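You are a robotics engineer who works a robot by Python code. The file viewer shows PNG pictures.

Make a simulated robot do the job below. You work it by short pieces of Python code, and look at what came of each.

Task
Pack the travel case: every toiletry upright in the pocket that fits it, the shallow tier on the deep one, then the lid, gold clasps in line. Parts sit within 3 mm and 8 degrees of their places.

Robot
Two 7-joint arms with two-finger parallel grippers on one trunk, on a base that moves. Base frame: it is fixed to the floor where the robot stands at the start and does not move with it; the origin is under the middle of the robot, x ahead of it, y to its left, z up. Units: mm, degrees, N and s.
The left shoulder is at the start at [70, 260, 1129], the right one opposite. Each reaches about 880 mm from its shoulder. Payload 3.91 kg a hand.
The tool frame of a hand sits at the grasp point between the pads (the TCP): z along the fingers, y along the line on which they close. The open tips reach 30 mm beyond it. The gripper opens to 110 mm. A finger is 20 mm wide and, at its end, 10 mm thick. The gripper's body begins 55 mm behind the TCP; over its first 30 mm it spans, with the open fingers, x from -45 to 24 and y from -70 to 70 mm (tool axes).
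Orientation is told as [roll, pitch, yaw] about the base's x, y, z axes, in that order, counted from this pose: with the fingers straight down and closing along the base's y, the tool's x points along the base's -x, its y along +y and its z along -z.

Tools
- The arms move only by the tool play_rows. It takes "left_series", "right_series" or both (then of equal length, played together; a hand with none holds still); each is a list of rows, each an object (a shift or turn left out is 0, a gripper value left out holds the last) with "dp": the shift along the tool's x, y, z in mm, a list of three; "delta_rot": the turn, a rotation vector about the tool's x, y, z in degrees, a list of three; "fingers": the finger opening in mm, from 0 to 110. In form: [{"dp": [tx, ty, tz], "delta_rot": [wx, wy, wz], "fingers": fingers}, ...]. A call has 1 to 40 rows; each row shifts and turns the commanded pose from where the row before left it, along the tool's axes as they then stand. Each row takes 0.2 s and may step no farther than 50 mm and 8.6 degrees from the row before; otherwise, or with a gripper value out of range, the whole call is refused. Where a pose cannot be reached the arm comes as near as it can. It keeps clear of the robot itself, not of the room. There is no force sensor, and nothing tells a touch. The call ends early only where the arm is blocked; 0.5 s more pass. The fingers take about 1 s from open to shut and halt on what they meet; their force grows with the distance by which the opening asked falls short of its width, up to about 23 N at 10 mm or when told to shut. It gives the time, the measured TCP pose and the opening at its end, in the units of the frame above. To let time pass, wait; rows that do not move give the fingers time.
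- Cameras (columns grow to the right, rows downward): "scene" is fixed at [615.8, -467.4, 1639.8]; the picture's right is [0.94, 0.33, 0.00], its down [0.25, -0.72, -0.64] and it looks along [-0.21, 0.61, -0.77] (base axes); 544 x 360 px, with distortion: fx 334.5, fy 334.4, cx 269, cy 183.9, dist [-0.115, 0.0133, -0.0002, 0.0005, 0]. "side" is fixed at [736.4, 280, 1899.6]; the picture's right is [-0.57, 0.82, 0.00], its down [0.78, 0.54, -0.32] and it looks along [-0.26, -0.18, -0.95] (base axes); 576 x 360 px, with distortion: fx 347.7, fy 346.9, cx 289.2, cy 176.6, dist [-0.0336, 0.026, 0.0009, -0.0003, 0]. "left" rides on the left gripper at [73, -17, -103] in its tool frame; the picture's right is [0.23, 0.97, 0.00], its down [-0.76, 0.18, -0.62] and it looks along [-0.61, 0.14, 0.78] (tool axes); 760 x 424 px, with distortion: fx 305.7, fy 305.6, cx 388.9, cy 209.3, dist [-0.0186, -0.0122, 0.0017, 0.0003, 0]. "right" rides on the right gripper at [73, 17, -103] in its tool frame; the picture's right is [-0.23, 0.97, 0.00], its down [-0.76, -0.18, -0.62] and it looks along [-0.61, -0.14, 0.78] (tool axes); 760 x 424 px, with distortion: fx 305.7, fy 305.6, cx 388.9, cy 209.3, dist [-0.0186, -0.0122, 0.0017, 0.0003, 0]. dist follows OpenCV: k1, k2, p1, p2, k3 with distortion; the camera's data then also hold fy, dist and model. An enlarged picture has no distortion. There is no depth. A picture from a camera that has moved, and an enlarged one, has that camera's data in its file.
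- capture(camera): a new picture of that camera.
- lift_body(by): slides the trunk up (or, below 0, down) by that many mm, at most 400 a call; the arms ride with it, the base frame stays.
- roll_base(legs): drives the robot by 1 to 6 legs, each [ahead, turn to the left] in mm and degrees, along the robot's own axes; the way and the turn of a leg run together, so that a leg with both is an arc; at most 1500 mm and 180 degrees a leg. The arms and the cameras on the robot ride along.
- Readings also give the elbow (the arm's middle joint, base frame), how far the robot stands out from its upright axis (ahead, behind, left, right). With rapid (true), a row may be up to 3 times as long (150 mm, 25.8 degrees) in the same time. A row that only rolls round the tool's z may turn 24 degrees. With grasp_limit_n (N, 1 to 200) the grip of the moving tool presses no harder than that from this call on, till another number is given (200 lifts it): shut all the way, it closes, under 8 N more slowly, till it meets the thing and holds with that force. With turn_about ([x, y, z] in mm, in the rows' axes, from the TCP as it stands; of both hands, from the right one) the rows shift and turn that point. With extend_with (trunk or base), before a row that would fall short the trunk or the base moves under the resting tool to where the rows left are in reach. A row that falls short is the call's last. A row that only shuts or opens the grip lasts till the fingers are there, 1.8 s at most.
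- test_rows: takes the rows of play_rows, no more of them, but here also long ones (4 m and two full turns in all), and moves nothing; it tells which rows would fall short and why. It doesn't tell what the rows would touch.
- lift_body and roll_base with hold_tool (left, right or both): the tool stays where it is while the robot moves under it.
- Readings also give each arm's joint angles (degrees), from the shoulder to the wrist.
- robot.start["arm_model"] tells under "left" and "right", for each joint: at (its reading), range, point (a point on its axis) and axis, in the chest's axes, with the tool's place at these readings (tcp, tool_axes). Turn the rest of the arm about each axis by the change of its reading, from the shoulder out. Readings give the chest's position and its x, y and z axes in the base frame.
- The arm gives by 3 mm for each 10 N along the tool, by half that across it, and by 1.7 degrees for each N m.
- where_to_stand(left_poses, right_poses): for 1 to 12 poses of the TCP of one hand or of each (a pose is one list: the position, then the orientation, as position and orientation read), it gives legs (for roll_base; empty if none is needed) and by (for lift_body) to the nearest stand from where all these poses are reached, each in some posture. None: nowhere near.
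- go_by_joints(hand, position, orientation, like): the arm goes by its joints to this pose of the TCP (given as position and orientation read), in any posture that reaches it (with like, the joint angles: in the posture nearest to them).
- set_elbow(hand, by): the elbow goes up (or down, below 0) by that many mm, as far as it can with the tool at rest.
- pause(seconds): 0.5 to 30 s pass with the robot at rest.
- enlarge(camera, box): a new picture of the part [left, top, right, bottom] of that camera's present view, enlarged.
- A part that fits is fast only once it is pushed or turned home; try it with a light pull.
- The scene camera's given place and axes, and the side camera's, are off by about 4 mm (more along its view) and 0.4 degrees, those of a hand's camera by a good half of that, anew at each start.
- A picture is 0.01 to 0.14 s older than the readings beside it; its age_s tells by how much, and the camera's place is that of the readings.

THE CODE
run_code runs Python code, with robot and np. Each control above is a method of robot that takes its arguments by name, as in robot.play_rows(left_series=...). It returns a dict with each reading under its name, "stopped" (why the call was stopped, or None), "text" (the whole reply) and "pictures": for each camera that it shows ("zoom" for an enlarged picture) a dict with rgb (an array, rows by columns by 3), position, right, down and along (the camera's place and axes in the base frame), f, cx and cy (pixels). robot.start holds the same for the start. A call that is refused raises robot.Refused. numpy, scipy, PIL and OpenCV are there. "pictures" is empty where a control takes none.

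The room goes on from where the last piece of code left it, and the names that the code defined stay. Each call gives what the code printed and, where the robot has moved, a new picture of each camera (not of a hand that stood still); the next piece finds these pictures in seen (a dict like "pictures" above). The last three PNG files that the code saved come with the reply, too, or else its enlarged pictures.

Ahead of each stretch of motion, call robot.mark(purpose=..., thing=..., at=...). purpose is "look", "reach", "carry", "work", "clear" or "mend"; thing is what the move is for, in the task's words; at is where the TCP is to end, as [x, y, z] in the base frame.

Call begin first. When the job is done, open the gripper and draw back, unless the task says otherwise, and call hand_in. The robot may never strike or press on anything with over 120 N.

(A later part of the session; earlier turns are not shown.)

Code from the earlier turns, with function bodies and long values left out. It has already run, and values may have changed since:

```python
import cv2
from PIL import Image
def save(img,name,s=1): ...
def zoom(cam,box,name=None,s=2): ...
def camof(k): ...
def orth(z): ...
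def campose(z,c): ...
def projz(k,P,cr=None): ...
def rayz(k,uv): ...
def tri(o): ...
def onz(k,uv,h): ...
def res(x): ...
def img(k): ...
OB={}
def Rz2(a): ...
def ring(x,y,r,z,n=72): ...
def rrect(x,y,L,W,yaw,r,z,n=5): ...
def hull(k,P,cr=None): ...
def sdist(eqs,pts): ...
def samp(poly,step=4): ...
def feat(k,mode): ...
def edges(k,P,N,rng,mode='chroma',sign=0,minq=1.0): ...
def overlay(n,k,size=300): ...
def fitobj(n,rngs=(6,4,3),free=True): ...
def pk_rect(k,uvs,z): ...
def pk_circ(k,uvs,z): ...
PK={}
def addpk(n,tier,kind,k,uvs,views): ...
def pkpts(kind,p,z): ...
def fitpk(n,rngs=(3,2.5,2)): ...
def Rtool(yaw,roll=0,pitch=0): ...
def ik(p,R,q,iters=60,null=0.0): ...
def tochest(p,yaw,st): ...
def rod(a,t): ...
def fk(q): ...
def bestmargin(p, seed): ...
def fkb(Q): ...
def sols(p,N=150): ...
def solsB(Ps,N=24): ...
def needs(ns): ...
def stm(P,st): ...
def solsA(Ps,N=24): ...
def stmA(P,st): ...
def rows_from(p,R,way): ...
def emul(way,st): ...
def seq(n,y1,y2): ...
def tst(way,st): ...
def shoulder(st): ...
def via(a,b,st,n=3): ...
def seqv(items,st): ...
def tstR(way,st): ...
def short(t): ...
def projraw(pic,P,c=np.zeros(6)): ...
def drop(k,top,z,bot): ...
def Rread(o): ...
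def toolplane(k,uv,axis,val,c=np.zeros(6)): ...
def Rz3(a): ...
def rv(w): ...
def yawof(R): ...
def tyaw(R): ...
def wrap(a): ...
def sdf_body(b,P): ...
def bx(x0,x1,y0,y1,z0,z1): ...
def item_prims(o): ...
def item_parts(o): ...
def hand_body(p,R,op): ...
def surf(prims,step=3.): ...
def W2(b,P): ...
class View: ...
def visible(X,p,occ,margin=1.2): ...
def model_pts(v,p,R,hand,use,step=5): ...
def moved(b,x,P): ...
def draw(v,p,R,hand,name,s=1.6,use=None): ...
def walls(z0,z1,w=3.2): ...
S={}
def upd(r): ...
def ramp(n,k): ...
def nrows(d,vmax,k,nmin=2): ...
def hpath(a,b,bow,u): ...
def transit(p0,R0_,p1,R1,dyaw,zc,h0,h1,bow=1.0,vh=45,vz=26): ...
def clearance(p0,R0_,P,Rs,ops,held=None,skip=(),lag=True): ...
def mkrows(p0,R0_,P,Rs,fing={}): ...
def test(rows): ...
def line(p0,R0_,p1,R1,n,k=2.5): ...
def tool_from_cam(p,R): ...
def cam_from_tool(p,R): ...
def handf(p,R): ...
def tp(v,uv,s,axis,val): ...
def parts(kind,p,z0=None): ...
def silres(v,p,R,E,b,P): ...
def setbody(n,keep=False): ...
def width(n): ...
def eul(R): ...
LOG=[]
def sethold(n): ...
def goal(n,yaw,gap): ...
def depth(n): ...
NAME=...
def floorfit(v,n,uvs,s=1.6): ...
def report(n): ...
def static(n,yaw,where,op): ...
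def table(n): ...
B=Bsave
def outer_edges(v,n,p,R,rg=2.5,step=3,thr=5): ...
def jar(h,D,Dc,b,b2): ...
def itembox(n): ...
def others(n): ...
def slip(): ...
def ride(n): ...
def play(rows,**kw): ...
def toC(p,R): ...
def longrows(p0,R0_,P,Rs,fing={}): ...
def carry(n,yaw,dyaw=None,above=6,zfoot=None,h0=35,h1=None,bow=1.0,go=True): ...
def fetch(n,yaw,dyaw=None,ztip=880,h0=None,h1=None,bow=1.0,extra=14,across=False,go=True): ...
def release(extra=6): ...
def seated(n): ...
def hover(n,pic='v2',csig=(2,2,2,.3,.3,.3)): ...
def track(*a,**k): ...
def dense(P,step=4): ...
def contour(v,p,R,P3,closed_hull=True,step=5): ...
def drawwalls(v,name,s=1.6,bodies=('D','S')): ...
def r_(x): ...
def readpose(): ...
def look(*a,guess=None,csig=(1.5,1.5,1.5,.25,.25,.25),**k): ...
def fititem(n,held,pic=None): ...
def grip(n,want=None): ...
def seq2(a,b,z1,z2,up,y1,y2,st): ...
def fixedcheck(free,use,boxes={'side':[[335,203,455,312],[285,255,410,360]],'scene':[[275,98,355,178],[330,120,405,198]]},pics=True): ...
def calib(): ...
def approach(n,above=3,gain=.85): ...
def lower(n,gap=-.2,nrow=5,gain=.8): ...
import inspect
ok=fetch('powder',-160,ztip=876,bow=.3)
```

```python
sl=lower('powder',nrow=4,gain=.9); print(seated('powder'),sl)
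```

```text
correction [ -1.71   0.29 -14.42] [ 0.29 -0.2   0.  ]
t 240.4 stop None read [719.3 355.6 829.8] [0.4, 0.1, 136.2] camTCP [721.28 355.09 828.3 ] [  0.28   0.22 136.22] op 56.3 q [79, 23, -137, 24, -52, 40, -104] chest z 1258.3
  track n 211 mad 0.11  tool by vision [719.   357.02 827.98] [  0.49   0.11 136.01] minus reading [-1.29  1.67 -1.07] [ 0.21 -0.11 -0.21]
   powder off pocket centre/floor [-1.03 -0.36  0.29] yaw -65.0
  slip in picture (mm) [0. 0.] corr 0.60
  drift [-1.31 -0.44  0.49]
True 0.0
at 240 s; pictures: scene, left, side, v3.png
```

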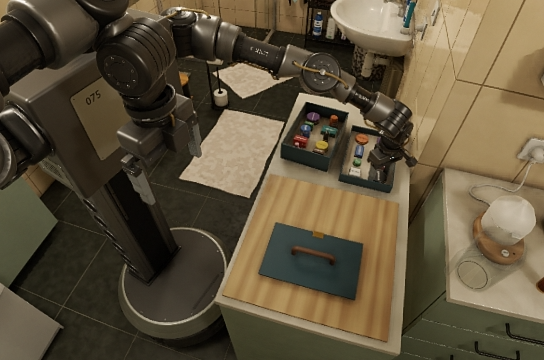

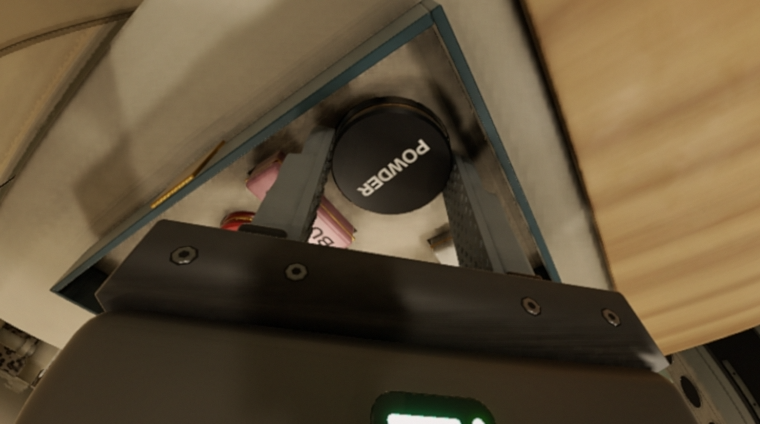

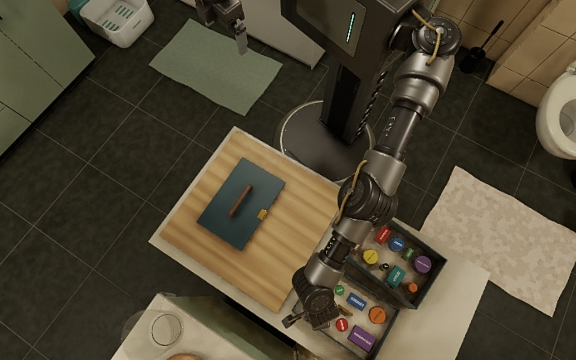

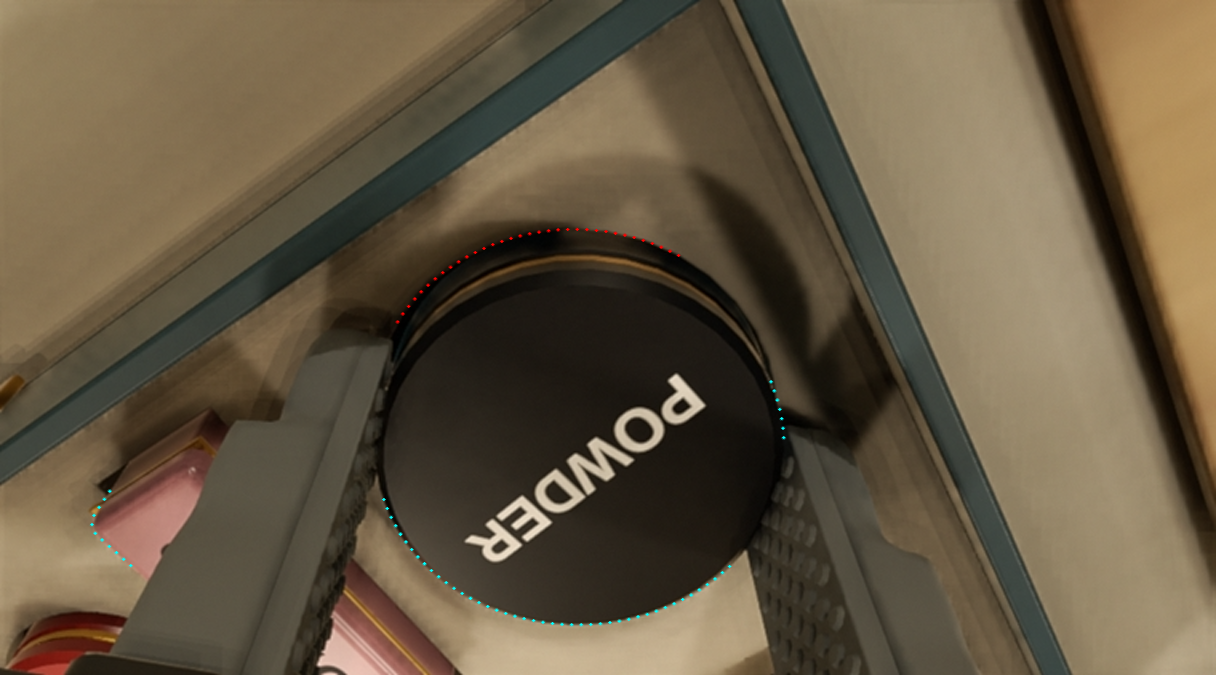

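```python
release(5)
for n in 'DSL':
    b=B[n]; print(n,b['t'],yawof(b['R']),{k:(v if np.isscalar(v) else type(v).__name__+str(len(v))) for k,v in b.items() if k not in('R','t')})
print(B['S']['rims'] if not isinstance(B['S']['rims'],np.ndarray) else B['S']['rims'].shape)
for n in 'DSL':
    print(n)
    for p in B[n]['prims']:
        if isinstance(p,dict): print('  ',{k:(np.round(v,1).tolist() if isinstance(v,np.ndarray) and v.size<10 else (getattr(v,'shape',v))) for k,v in p.items()})
        else: print('  ',[ (np.round(v,1).tolist() if isinstance(v,np.ndarray) and v.size<10 else getattr(v,'shape',v)) for v in p] if isinstance(p,(list,tuple)) else p.shape)
```

```text
86.67,  16.1 ],
       [-64.84,  84.93,  16.1 ],
       [-64.66,  83.19,  16.1 ],
       [-64.35,  81.48,  16.1 ],
       [-63.93,  79.78,  16.1 ],
       [-63.39,  78.12,  16.1 ],
       [-62.74,  76.5 ,  16.1 ],
       [-61.97,  74.94,  16.1 ],
       [-61.1 ,  73.43,  16.1 ],
       [-60.13,  71.98,  16.1 ],
       [-59.05,  70.6 ,  16.1 ],
       [-57.88,  69.31,  16.1 ],
       [-56.63,  68.09,  16.1 ],
       [-55.29,  66.97,  16.1 ],
       [-53.88,  65.95,  16.1 ],
       [-52.4 ,  65.02,  16.1 ],
       [-50.86,  64.2 ,  16.1 ],
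       [-49.27,  63.49,  16.1 ],
       [-47.63,  62.9 ,  16.1 ],
       [-45.95,  62.42,  16.1 ],
       [-44.24,  62.05,  16.1 ],
       [-42.51,  61.81,  16.1 ],
       [-40.77,  61.69,  16.1 ],
       [-39.03,  61.69,  16.1 ],
       [-37.29,  61.81,  16.1 ],
       [-35.56,  62.05,  16.1 ],
       [-33.85,  62.42,  16.1 ],
       [-32.17,  62.9 ,  16.1 ],
       [-30.53,  63.49,  16.1 ],
       [-28.94,  64.2 ,  16.1 ],
       [-27.4 ,  65.02,  16.1 ],
       [-25.92,  65.95,  16.1 ],
       [-24.51,  66.97,  16.1 ],
       [-23.17,  68.09,  16.1 ],
       [-21.92,  69.31,  16.1 ],
       [-20.75,  70.6 ,  16.1 ],
       [-19.67,  71.98,  16.1 ],
       [-18.7 ,  73.43,  16.1 ],
       [-17.83,  74.94,  16.1 ],
       [-17.06,  76.5 ,  16.1 ],
       [-16.41,  78.12,  16.1 ],
       [-15.87,  79.78,  16.1 ],
       [-15.45,  81.48,  16.1 ],
       [-15.14,  83.19,  16.1 ],
       [-14.96,  84.93,  16.1 ]]), 'lum', 1), 'balm': (array([[58.4 , 13.28, 16.1 ],
       [58.35, 14.57, 16.1 ],
       [58.22, 15.85, 16.1 ],
       [58.  , 17.12, 16.1 ],
       [57.68, 18.38, 16.1 ],
       [57.28, 19.6 , 16.1 ],
       [56.8 , 20.8 , 16.1 ],
       [56.23, 21.96, 16.1 ],
       [55.59, 23.08, 16.1 ],
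       [54.87, 24.15, 16.1 ],
       [54.07, 25.17, 16.1 ],
       [53.21, 26.13, 16.1 ],
       [52.28, 27.03, 16.1 ],
       [51.29, 27.86, 16.1 ],
       [50.25, 28.61, 16.1 ],
       [49.15, 29.3 , 16.1 ],
       [48.01, 29.9 , 16.1 ],
       [46.83, 30.43, 16.1 ],
       [45.62, 30.87, 16.1 ],
       [44.38, 31.23, 16.1 ],
       [43.11, 31.5 , 16.1 ],
       [41.83, 31.68, 16.1 ],
       [40.55, 31.77, 16.1 ],
       [39.25, 31.77, 16.1 ],
       [37.97, 31.68, 16.1 ],
       [36.69, 31.5 , 16.1 ],
       [35.42, 31.23, 16.1 ],
       [34.18, 30.87, 16.1 ],
       [32.97, 30.43, 16.1 ],
       [31.79, 29.9 , 16.1 ],
       [30.65, 29.3 , 16.1 ],
       [29.55, 28.61, 16.1 ],
       [28.51, 27.86, 16.1 ],
       [27.52, 27.03, 16.1 ],
       [26.59, 26.13, 16.1 ],
       [25.73, 25.17, 16.1 ],
       [24.93, 24.15, 16.1 ],
       [24.21, 23.08, 16.1 ],
       [23.57, 21.96, 16.1 ],
       [23.  , 20.8 , 16.1 ],
       [22.52, 19.6 , 16.1 ],
       [22.12, 18.38, 16.1 ],
       [21.8 , 17.12, 16.1 ],
       [21.58, 15.85, 16.1 ],
       [21.45, 14.57, 16.1 ],
       [21.4 , 13.28, 16.1 ],
       [21.45, 11.99, 16.1 ],
       [21.58, 10.7 , 16.1 ],
       [21.8 ,  9.43, 16.1 ],
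       [22.12,  8.18, 16.1 ],
       [22.52,  6.95, 16.1 ],
       [23.  ,  5.75, 16.1 ],
       [23.57,  4.59, 16.1 ],
       [24.21,  3.47, 16.1 ],
       [24.93,  2.4 , 16.1 ],
       [25.73,  1.39, 16.1 ],
       [26.59,  0.43, 16.1 ],
       [27.52, -0.47, 16.1 ],
       [28.51, -1.3 , 16.1 ],
       [29.55, -2.06, 16.1 ],
       [30.65, -2.74, 16.1 ],
       [31.79, -3.35, 16.1 ],
       [32.97, -3.88, 16.1 ],
       [34.18, -4.32, 16.1 ],
       [35.42, -4.67, 16.1 ],
       [36.69, -4.94, 16.1 ],
       [37.97, -5.12, 16.1 ],
       [39.25, -5.21, 16.1 ],
       [40.55, -5.21, 16.1 ],
       [41.83, -5.12, 16.1 ],
       [43.11, -4.94, 16.1 ],
       [44.38, -4.67, 16.1 ],
       [45.62, -4.32, 16.1 ],
       [46.83, -3.88, 16.1 ],
       [48.01, -3.35, 16.1 ],
       [49.15, -2.74, 16.1 ],
       [50.25, -2.06, 16.1 ],
       [51.29, -1.3 , 16.1 ],
       [52.28, -0.47, 16.1 ],
       [53.21,  0.43, 16.1 ],
       [54.07,  1.39, 16.1 ],
       [54.87,  2.4 , 16.1 ],
       [55.59,  3.47, 16.1 ],
       [56.23,  4.59, 16.1 ],
       [56.8 ,  5.75, 16.1 ],
       [57.28,  6.95, 16.1 ],
       [57.68,  8.18, 16.1 ],
       [58.  ,  9.43, 16.1 ],
       [58.22, 10.7 , 16.1 ],
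       [58.35, 11.99, 16.1 ]]), 'lum', 1), 'powder': (array([[  69.9 ,  -85.37,   16.1 ],
       [  69.83,  -83.28,   16.1 ],
       [  69.61,  -81.2 ,   16.1 ],
       [  69.24,  -79.14,   16.1 ],
       [  68.74,  -77.11,   16.1 ],
       [  68.09,  -75.11,   16.1 ],
       [  67.31,  -73.17,   16.1 ],
       [  66.39,  -71.29,   16.1 ],
       [  65.34,  -69.48,   16.1 ],
       [  64.17,  -67.74,   16.1 ],
       [  62.88,  -66.09,   16.1 ],
       [  61.48,  -64.53,   16.1 ],
       [  59.97,  -63.08,   16.1 ],
       [  58.37,  -61.73,   16.1 ],
       [  56.68,  -60.5 ,   16.1 ],
       [  54.9 ,  -59.39,   16.1 ],
       [  53.05,  -58.41,   16.1 ],
       [  51.14,  -57.56,   16.1 ],
       [  49.17,  -56.84,   16.1 ],
       [  47.16,  -56.27,   16.1 ],
       [  45.11,  -55.83,   16.1 ],
       [  43.04,  -55.54,   16.1 ],
       [  40.95,  -55.39,   16.1 ],
       [  38.85,  -55.39,   16.1 ],
       [  36.76,  -55.54,   16.1 ],
       [  34.69,  -55.83,   16.1 ],
       [  32.64,  -56.27,   16.1 ],
       [  30.63,  -56.84,   16.1 ],
       [  28.66,  -57.56,   16.1 ],
       [  26.75,  -58.41,   16.1 ],
       [  24.9 ,  -59.39,   16.1 ],
       [  23.12,  -60.5 ,   16.1 ],
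       [  21.43,  -61.73,   16.1 ],
       [  19.83,  -63.08,   16.1 ],
       [  18.32,  -64.53,   16.1 ],
       [  16.92,  -66.09,   16.1 ],
       [  15.63,  -67.74,   16.1 ],
       [  14.46,  -69.48,   16.1 ],
       [  13.41,  -71.29,   16.1 ],
       [  12.49,  -73.17,   16.1 ],
       [  11.71,  -75.11,   16.1 ],
       [  11.06,  -77.11,   16.1 ],
       [  10.56,  -79.14,   16.1 ],
       [  10.19,  -81.2 ,   16.1 ],
       [   9.97,  -83.28,   16.1 ],
       [   9.9 ,  -85.37,   16.1 ],
       [   9.97,  -87.47,   16.1 ],
       [  10.19,  -89.55,   16.1 ],
       [  10.56,  -91.61,   16.1 ],
       [  11.06,  -93.64,   16.1 ],
       [  11.71,  -95.63,   16.1 ],
       [  12.49,  -97.58,   16.1 ],
       [  13.41,  -99.46,   16.1 ],
       [  14.46, -101.27,   16.1 ],
       [  15.63, -103.01,   16.1 ],
       [  16.92, -104.66,   16.1 ],
       [  18.32, -106.21,   16.1 ],
       [  19.83, -107.67,   16.1 ],
       [  21.43, -109.01,   16.1 ],
       [  23.12, -110.25,   16.1 ],
       [  24.9 , -111.35,   16.1 ],
       [  26.75, -112.34,   16.1 ],
       [  28.66, -113.19,   16.1 ],
       [  30.63, -113.91,   16.1 ],
       [  32.64, -114.48,   16.1 ],
       [  34.69, -114.92,   16.1 ],
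       [  36.76, -115.21,   16.1 ],
       [  38.85, -115.36,   16.1 ],
       [  40.95, -115.36,   16.1 ],
       [  43.04, -115.21,   16.1 ],
       [  45.11, -114.92,   16.1 ],
       [  47.16, -114.48,   16.1 ],
       [  49.17, -113.91,   16.1 ],
       [  51.14, -113.19,   16.1 ],
       [  53.05, -112.34,   16.1 ],
       [  54.9 , -111.35,   16.1 ],
       [  56.68, -110.25,   16.1 ],
       [  58.37, -109.01,   16.1 ],
       [  59.97, -107.67,   16.1 ],
       [  61.48, -106.21,   16.1 ],
       [  62.88, -104.66,   16.1 ],
       [  64.17, -103.01,   16.1 ],
       [  65.34, -101.27,   16.1 ],
       [  66.39,  -99.46,   16.1 ],
       [  67.31,  -97.58,   16.1 ],
       [  68.09,  -95.63,   16.1 ],
       [  68.74,  -93.64,   16.1 ],
       [  69.24,  -91.61,   16.1 ],
       [  69.61,  -89.55,   16.1 ],
       [  69.83,  -87.47,   16.1 ]]), 'lum', 1)}
D
   ['b', [-85.9, 0.0, 36.3], [1.6, 132.2, 36.3]]
   ['b', [85.9, 0.0, 36.3], [1.6, 132.2, 36.3]]
   ['b', [0.0, -130.6, 36.3], [87.5, 1.6, 36.3]]
   ['b', [0.0, 130.6, 36.3], [87.5, 1.6, 36.3]]
S
   ['b', [-85.9, 0.0, 23.2], [1.6, 132.2, 18.2]]
   ['b', [85.9, 0.0, 23.2], [1.6, 132.2, 18.2]]
   ['b', [0.0, -130.6, 23.2], [87.5, 1.6, 18.2]]
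   ['b', [0.0, 130.6, 23.2], [87.5, 1.6, 18.2]]
   ['b', [0.0, 0.0, 24.5], [3.5, 26.0, 8.5]]
L
   ['b', [0.0, 0.0, 8.0], [87.5, 132.2, 3.0]]
   ['b', [0.0, 0.0, 30.5], [8.0, 63.0, 19.5]]
at 241 s; pictures: scene, left, side, 944_zoom.png
```

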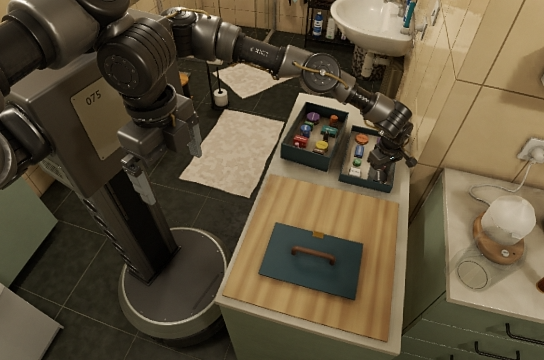

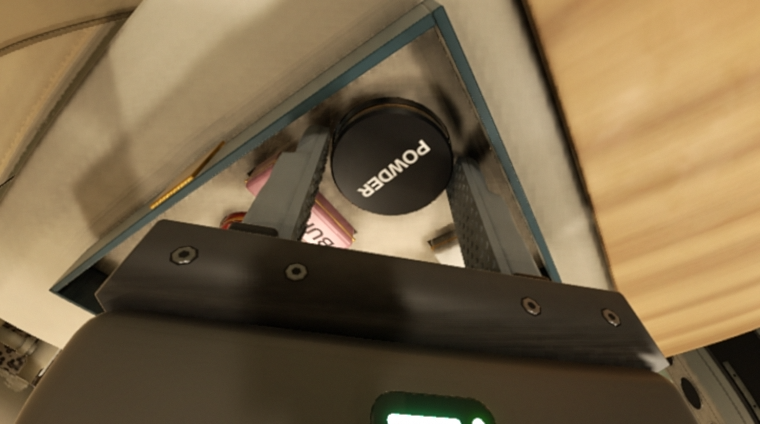

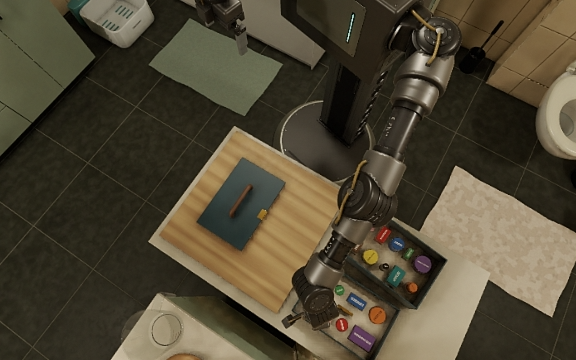

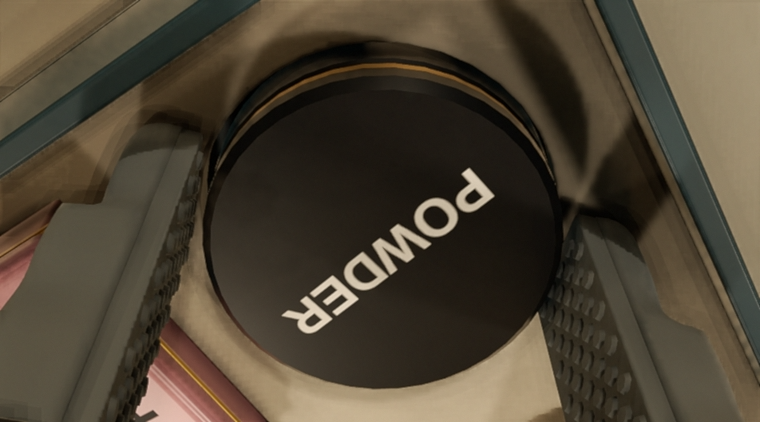

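```python
import os,glob
print(S['op'],S['pt'],S['held'])
for n in 'DSL':
    b=B[n]; print(n,b['t'],yawof(b['R']),list(b.keys()))
tot=0;mom=np.zeros(2)
for n in OB:
    t=B[PK[n]['tier']]; l=(B[n]['t']-t['t'])@t['R']; p=OB[n]['p']
    if PK[n]['tier']=='S':
        V=p[2]*(p[3]*p[4] if OB[n]['kind']=='box' else np.pi/4*p[3]**2)/1000
        tot+=V; mom+=V*l[:2]
    else: V=0
    print(n,PK[n]['tier'],OB[n]['kind'],np.round(p[2:],1),'loc',l.round(1),'off',(l[:2]-PK[n]['loc'][:2]).round(2),'V',round(V,1),'top',round(B[n]['t'][2]+p[2],1))
print(tot,mom/tot)
fs=sorted(glob.glob('*'),key=os.path.getmtime); print(len(fs),fs[-30:],os.getcwd())
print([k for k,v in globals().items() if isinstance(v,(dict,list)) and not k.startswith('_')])
```

```text
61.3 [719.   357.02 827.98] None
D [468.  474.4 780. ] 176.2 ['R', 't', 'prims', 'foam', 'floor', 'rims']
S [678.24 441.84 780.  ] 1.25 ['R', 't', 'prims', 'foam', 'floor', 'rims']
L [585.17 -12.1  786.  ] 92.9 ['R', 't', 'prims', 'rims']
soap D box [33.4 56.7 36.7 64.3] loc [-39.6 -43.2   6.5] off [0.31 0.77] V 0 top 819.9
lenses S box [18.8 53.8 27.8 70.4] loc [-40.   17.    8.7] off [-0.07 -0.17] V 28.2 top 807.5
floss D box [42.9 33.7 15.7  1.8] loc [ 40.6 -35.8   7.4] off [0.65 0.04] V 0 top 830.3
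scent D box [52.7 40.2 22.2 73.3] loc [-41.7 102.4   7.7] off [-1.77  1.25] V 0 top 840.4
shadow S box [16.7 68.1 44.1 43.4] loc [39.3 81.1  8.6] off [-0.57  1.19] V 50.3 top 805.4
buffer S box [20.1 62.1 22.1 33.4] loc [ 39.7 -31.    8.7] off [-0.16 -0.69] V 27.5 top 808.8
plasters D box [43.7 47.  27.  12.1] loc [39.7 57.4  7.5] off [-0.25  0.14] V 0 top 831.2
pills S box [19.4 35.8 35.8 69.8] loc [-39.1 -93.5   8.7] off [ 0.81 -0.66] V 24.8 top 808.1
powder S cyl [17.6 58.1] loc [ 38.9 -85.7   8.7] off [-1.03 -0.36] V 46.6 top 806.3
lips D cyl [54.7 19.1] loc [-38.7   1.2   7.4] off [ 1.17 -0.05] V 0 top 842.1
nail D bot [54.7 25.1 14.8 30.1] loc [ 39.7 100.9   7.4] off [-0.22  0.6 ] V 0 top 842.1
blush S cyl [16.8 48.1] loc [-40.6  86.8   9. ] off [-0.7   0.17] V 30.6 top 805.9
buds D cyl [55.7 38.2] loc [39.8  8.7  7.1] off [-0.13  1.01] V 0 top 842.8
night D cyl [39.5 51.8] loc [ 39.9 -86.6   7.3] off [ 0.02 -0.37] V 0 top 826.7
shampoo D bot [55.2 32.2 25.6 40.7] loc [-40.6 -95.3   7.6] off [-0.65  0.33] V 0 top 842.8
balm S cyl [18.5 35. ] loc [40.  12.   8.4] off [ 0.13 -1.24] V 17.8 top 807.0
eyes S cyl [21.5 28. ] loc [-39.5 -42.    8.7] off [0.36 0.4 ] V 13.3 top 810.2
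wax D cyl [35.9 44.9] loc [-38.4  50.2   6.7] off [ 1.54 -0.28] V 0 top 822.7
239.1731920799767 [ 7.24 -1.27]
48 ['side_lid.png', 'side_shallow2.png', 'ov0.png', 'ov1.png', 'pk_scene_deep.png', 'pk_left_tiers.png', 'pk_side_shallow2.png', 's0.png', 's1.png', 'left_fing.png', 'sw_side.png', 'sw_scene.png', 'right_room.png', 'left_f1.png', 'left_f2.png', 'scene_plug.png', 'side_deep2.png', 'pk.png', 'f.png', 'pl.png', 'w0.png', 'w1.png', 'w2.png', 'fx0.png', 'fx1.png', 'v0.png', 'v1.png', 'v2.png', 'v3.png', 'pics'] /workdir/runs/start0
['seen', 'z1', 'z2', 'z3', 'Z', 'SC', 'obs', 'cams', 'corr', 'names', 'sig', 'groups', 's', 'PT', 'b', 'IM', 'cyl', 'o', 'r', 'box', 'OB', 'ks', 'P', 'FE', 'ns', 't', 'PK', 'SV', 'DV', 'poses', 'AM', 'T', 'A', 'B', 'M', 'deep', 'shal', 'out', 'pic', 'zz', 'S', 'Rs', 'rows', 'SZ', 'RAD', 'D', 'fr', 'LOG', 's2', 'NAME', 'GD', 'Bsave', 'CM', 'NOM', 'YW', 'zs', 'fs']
at 241 s; pictures: none, as the robot has not moved
```

View /workdir/runs/start0/pk_left_tiers.png

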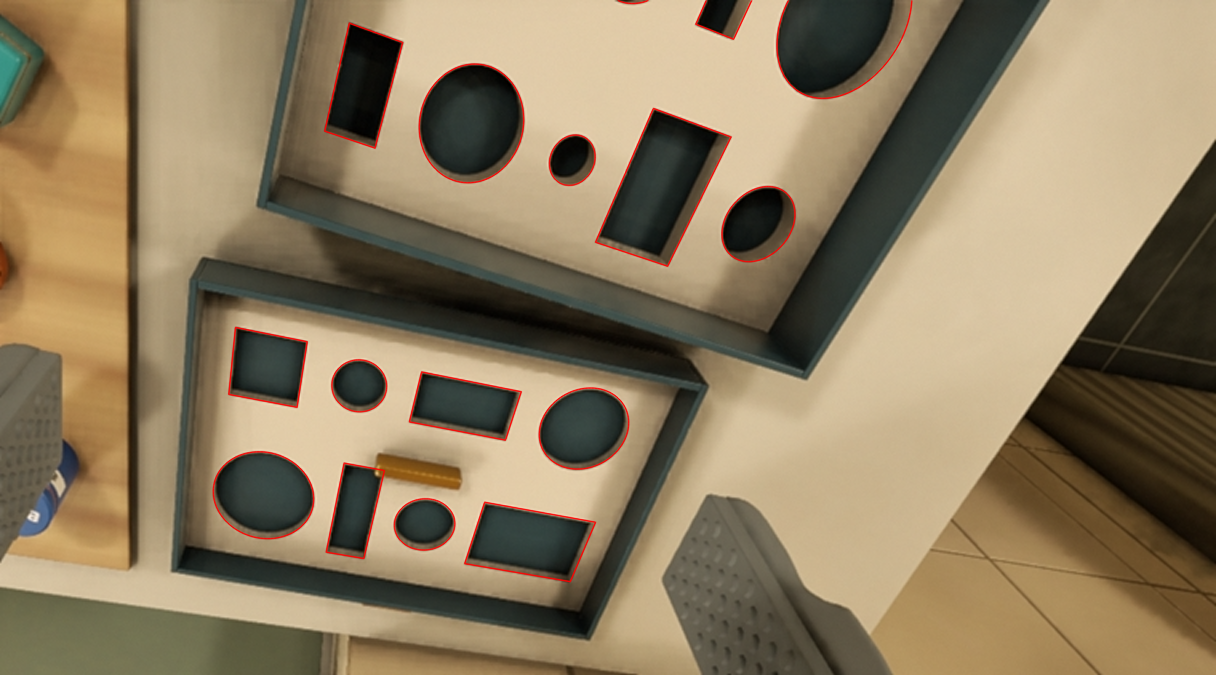

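```python
print(fs)
pics=sorted(glob.glob('pics/*'),key=os.path.getmtime); print(len(pics),pics[-10:])
print(len(LOG),type(LOG[0]), (LOG[0].keys() if isinstance(LOG[0],dict) else [type(x) for x in LOG[0]]))
for f,o in (('scene_plug.png','a0.png'),('side_shallow2.png','a1.png')):
    Image.open(f).save(o)
```

```text
['now.json', 'printed.txt', 'side_shallow.png', 'side_deep.png', 'left_tiers.png', 'scene_deep.png', 'scene_shallow.png', 'right_board.png', 'scene_a.png', 'scene_b.png', 'scene_c.png', 'scene_d.png', 'scene_lid.png', 'left_board.png', 'side_a.png', 'side_b.png', 'side_c.png', 'side_d.png', 'side_lid.png', 'side_shallow2.png', 'ov0.png', 'ov1.png', 'pk_scene_deep.png', 'pk_left_tiers.png', 'pk_side_shallow2.png', 's0.png', 's1.png', 'left_fing.png', 'sw_side.png', 'sw_scene.png', 'right_room.png', 'left_f1.png', 'left_f2.png', 'scene_plug.png', 'side_deep2.png', 'pk.png', 'f.png', 'pl.png', 'w0.png', 'w1.png', 'w2.png', 'fx0.png', 'fx1.png', 'v0.png', 'v1.png', 'v2.png', 'v3.png', 'pics']
1424 ['pics/463_zoom.png', 'pics/432_zoom.png', 'pics/274_left.png', 'pics/831_side.png', 'pics/723_zoom.png', 'pics/738_left.png', 'pics/331_zoom.png', 'pics/241_side.png', 'pics/453_scene.json', 'pics/542_zoom.png']
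79 <class 'tuple'> [<class 'numpy.ndarray'>, <class 'numpy.ndarray'>, <class 'numpy.ndarray'>, <class 'numpy.ndarray'>, <class 'list'>]
at 241 s; pictures: a0.png, a1.png
```

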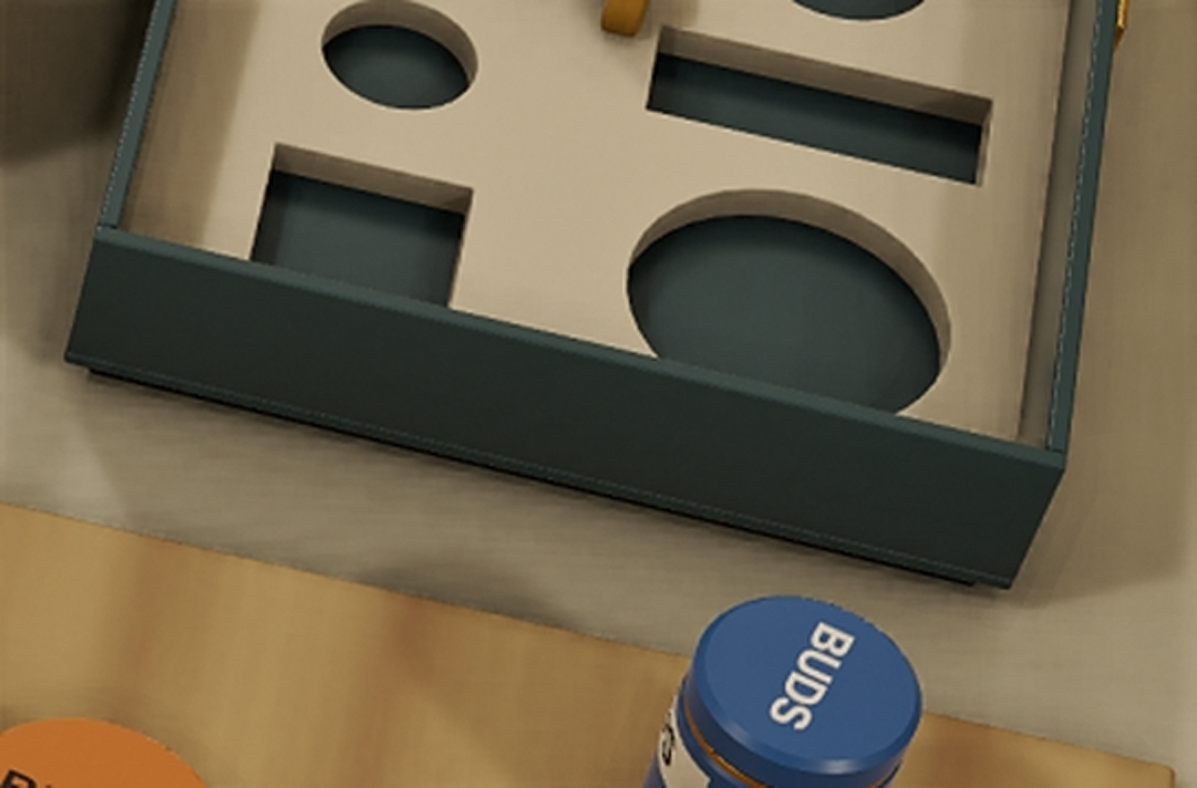

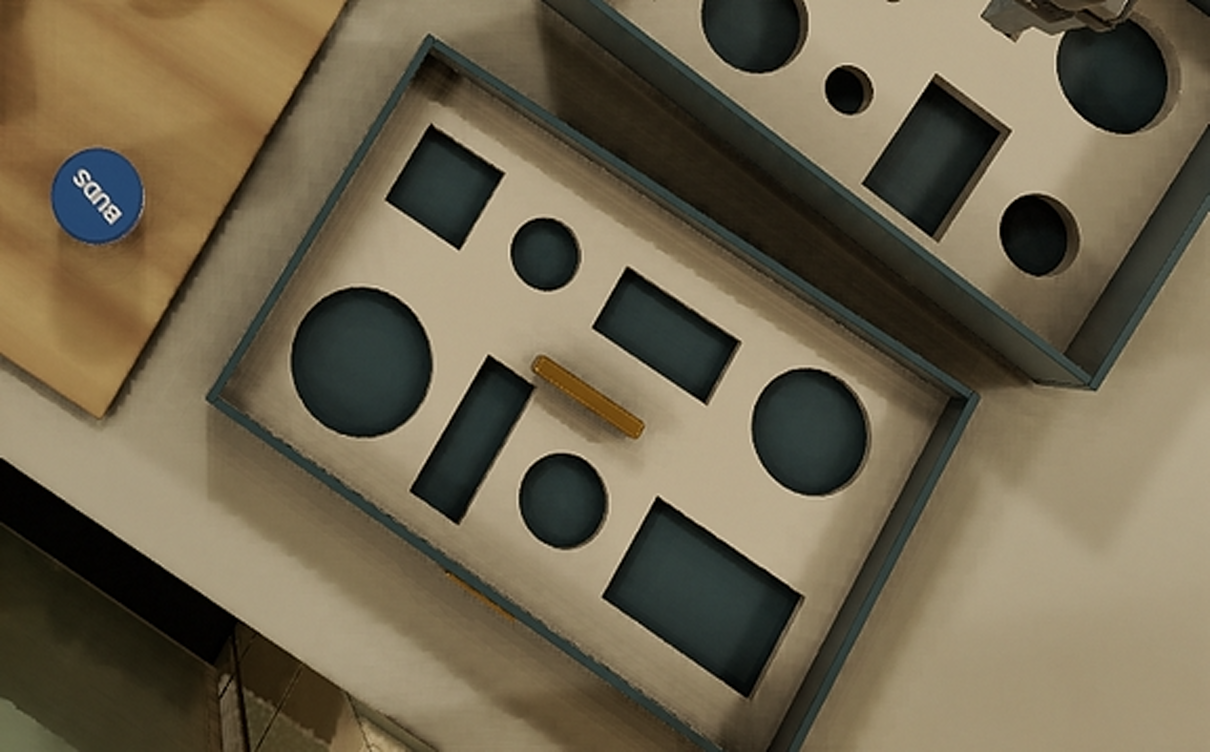

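```python
NAME['S']='shallow tier'; NAME['L']='lid'
p0,R0_=S['pt'],S['Rt']; yS=-268.75
p1=B['S']['t']+[0,0,30+40]; R1=Rtool(yS)
P,Rs,a=transit(p0,R0_,p1,R1,wrap(yS-tyaw(R0_)),868,26,6,0.0)
print(a,len(P)); 
for p,R in zip(P,Rs): print(np.round(p,1),round(tyaw(R),1))
rows=longrows(p0,R0_,P,Rs,{a:17}); ops=[61]*(a+1)+[max(17,61-20*(i+1)) for i in range(len(P)-a-1)]
print(test(rows+[{'dp':[0,0,22]}]),clearance(p0,R0_,P,Rs,ops))
pg=p1-[0,0,22]
for op in (15,17,19): print(op,clearance(p1,R1,[(p1+pg)/2,pg],[R1,R1],[op,op]))
```

```text
2 12
[719.  357.  836.3] 136.0
[719.  357.  859.7] 136.0
[718.1 358.8 868. ] 134.7
[714.  367.3 868. ] 129.1
[706.9 382.1 868. ] 121.3
[698.6 399.4 868. ] 113.6
[690.3 416.7 868. ] 105.9
[683.2 431.5 868. ] 98.2
[679.1 440.  866.1] 92.6
[678.2 441.8 859. ] 91.2
[678.2 441.8 851.9] 91.2
[678.2 441.8 850. ] 91.2
ok [(1.3, 'hand', 'powder', 1), (5.2, 'hand', 'S', 0), (7.6, 'hand', 'buffer', 0), (13.1, 'hand', 'balm', 14), (14.0, 'hand', 'lenses', 14)]
15 [(4.0, 'hand', 'S', 4), (4.8, 'hand', 'balm', 4), (8.2, 'hand', 'lenses', 4), (9.5, 'hand', 'buffer', 1)]
17 [(3.8, 'hand', 'balm', 4), (5.0, 'hand', 'S', 4), (7.2, 'hand', 'lenses', 4), (9.5, 'hand', 'buffer', 4)]
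19 [(2.8, 'hand', 'balm', 4), (6.0, 'hand', 'S', 4), (6.2, 'hand', 'lenses', 4), (9.5, 'hand', 'buffer', 4)]
at 241 s; pictures: scene, side
```

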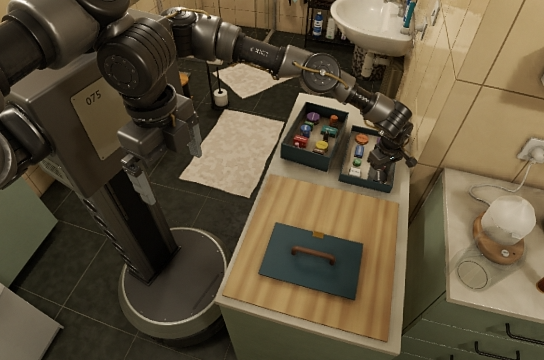

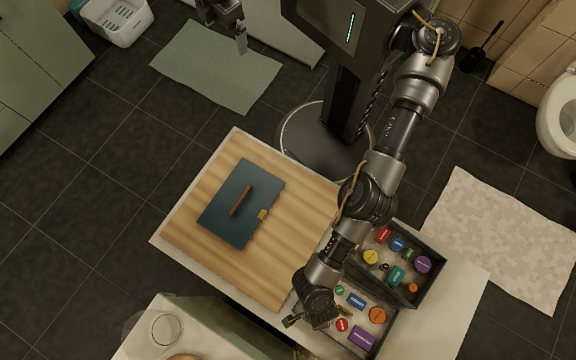

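```python
cD=B['D']['t'][:2]; cS=B['S']['t'][:2]; cL=B['L']['t'][:2]
way=[(np.r_[p0[:2],866],-224),(np.r_[cS,866],yS),(np.r_[cS,828],yS),(np.r_[cS,925],yS),(np.r_[cS*.75+cD*.25,925],yS+44),(np.r_[(cS+cD)/2,925],yS+88),(np.r_[cS*.25+cD*.75,925],yS+131),(np.r_[cD,925],-93.8),(np.r_[cD,895],-93.8),(np.r_[cD,950],-93.8),(np.r_[(cD+cL)/2,950],-135),(np.r_[cL,900],-177.1),(np.r_[cL,845],-177.1),(np.r_[cL,920],-177.1),(np.r_[(cD+cL)/2,975],-135),(np.r_[cD,975],-93.8),(np.r_[cD,944],-93.8),(np.r_[cD,1050],-93.8)]
rw=mkrows(p0,R0_,[w[0] for w in way],[Rtool(w[1]) for w in way])
r=robot.test_rows(left_series=rw); print(r['text'])
```

```text
left hand would fall short: row 18 (row 18: joint 3, 5 at its end (1 is at the shoulder); short by 7.0 mm and 0.0 degrees; another posture of the arm reaches the last pose; with extend_with the robot looks for a place from which the rows are in reach)
at 241 s; pictures: scene, side
```

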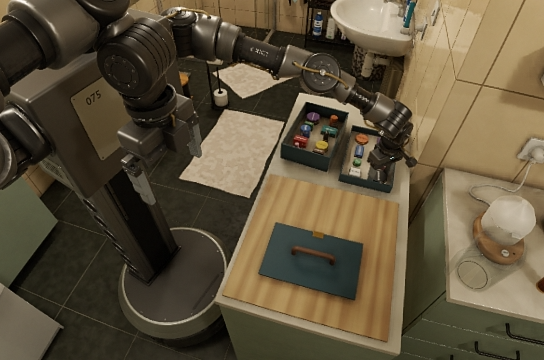

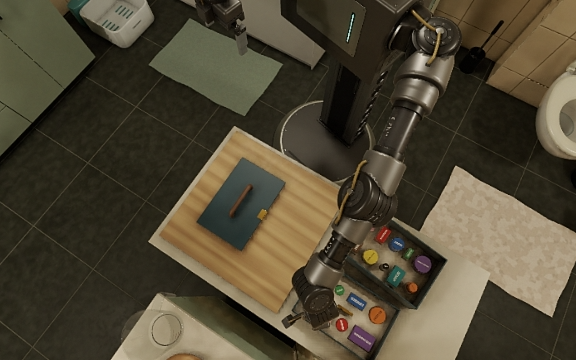

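```python
robot.mark(purpose='reach',thing='shallow tier',at=[678,442,828])
r=play(rows); S['goal']=(p1,R1)
insS=[m for m in OB if B[m].get('in')=='S']; insD=[m for m in OB if B[m].get('in')=='D']
look(free={m:np.array([.5,.5,.3,.05,.05,.4]) for m in insS},use=['D','S']+insS,guess=(p1,R1),csig=(2,2,2,.3,.3,.3),rngs=(4,2.5,1.5,.8,.6),pic='v0')
print('tier in tool',(B['S']['t']-S['pt'])@S['Rt'], wrap(yawof(B['S']['R'])-tyaw(S['Rt'])))
print(list(B['S']['rims'].keys()))
```

```text
t 243.7 stop None read [677.5 442.  850.9] [0.1, 0.1, 91.2] camTCP [678.57 439.99 850.23] [ 0.16  0.17 91.29] op 17.5 q [86, 40, -131, 46, -54, 27, -153] chest z 1256.9
  track n 593 mad 0.06  tool by vision [677.82 442.6  850.08] [ 0.3   0.16 91.01] minus reading [-0.22  1.61 -0.49] [ 0.14 -0.01 -0.29]
tier in tool [ 0.58 -0.77 70.08] -89.75655315323874
['pills', 'lenses', 'shadow', 'buffer', 'eyes', 'blush', 'balm', 'powder']
at 244 s; pictures: scene, left, side, v0.png
```

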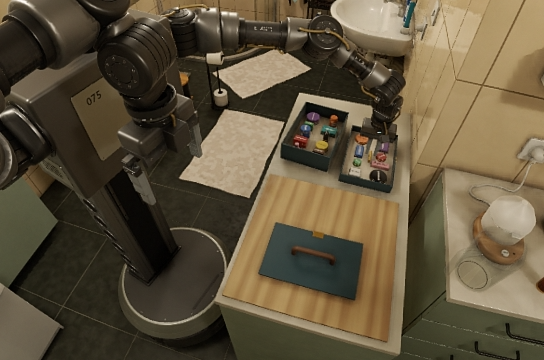

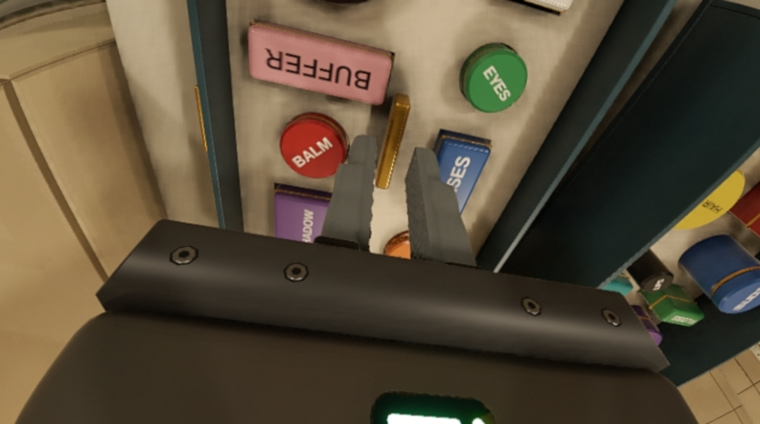

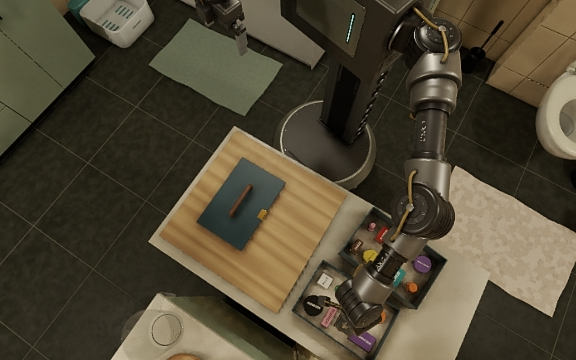

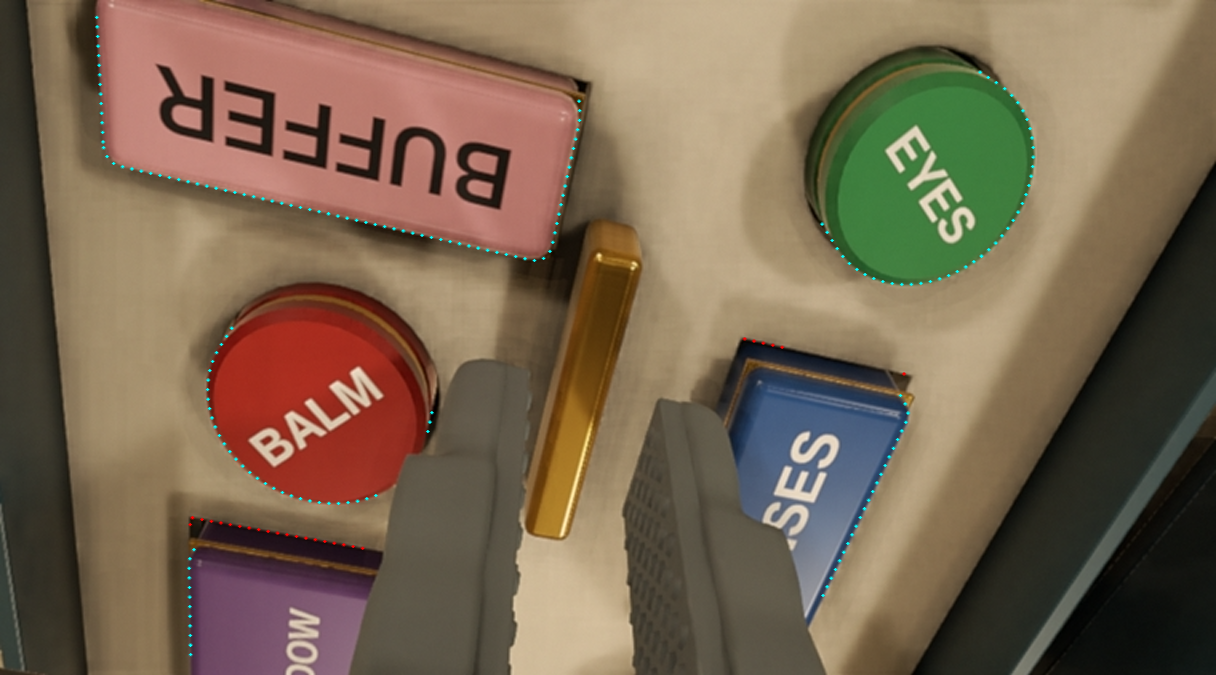

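```python
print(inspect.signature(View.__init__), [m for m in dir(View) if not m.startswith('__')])
def wire(img,v,p,R,body,c,h,col=(0,255,255),s=1):
    c=np.array(c,float);h=np.array(h,float)
    sg=np.array([[i,j,k] for i in(-1,1) for j in(-1,1) for k in(-1,1)])
    q=v.proj(W2(body,c+sg*h),p,R); q=(q+.5)*s-.5
    for i in range(8):
        for j in range(i):
            if np.abs(sg[i]-sg[j]).sum()==2: cv2.line(img,tuple((q[i]*16).astype(int)),tuple((q[j]*16).astype(int)),col,1,cv2.LINE_AA,4)
v=View('left',[290,80,500,200]); img=cv2.resize(v.rgb,None,fx=1.6,fy=1.6,interpolation=cv2.INTER_CUBIC)
wire(img,v,S['cp'],S['cR'],B['S'],[0,0,24.5],[3.5,26,8.5],s=1.6); save(img,'a0.png')
```

```text
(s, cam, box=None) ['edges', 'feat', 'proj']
at 244 s; pictures: a0.png
```

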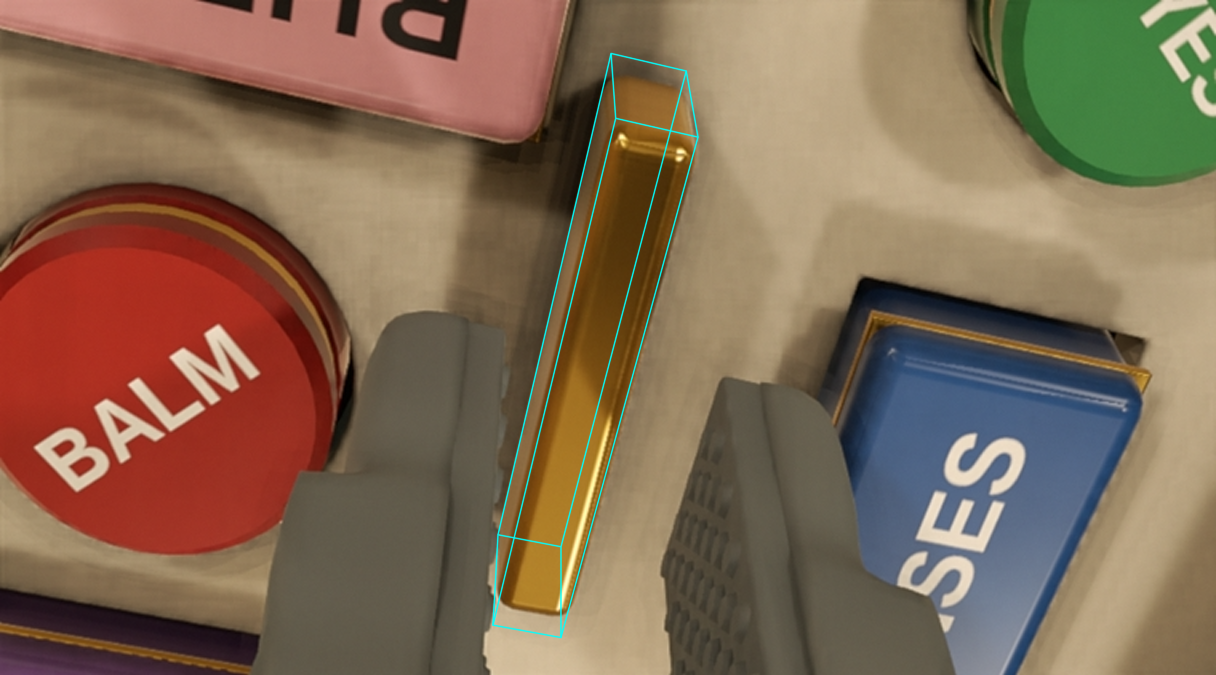

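```python
p0,R0_=S['pt'],S['Rt']; p1=np.r_[p0[:2]+(B['S']['t'][:2]-p0[:2])*.7,827.8]; R1=Rz3(.2)@R0_
us=[.2,.6,.92,1]; P=[p0+(p1-p0)*np.array([min(1,u*2.5)]*2+[u]) for u in us]
rows=mkrows(p0,R0_,P,[R1]*4); print(test(rows))
r=play(rows); S['goal']=(p1,R1)
look(free={m:np.array([.5,.5,.3,.05,.05,.4]) for m in insS},use=['D','S']+insS,guess=(p1,R1),csig=(1,1,1,.3,.3,.3),rngs=(3,2,1.5,.8,.6),pic='v0')
e=(B['S']['t']-S['pt'])@S['Rt']; print('tier in tool',e, wrap(yawof(B['S']['R'])-tyaw(S['Rt'])))
if abs(e[1])<1.8 and abs(e[0])<3 and 46.3<e[2]<49.6:
    play([{'fingers':0}])
    look(free={m:np.array([.5,.5,.3,.05,.05,.4]) for m in insS},use=['S']+insS,guess=(S['pt'],S['Rt']),csig=(1,1,1,.3,.3,.3),rngs=(3,2,1.5,.8,.6),pic='v1')
    e=(B['S']['t']-S['pt'])@S['Rt']; print('tier in tool',e, wrap(yawof(B['S']['R'])-tyaw(S['Rt'])))
```

```text
ok
t 244.9 stop None read [678.7 439.6 828.8] [0.0, 0.1, 91.3] camTCP [679.32 438.32 827.89] [-0.05  0.15 91.31] op 17.5 q [83, 39, -132, 42, -52, 28, -153] chest z 1256.9
  track n 647 mad 0.06  tool by vision [678.01 440.97 827.03] [ 0.14  0.18 91.02] minus reading [-1.    2.01 -1.32] [ 0.18  0.03 -0.3 ]
tier in tool [-1.01 -0.35 47.02] -89.76929636853876
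t 245.7 stop None read [678.3 439.5 829.2] [0.0, 0.0, 91.7] camTCP [677.77 437.9  828.49] [-0.    0.01 91.84] op 7.7 q [83, 39, -131, 42, -52, 28, -152] chest z 1256.9
  track n 666 mad 0.05  tool by vision [677.82 441.01 827.14] [ 0.15  0.04 91.51] minus reading [-0.21  2.3  -1.7 ] [ 0.15  0.04 -0.33]
tier in tool [-0.86 -0.56 47.14] -90.2632541194851
at 246 s; pictures: scene, left, side, v0.png, v1.png
```

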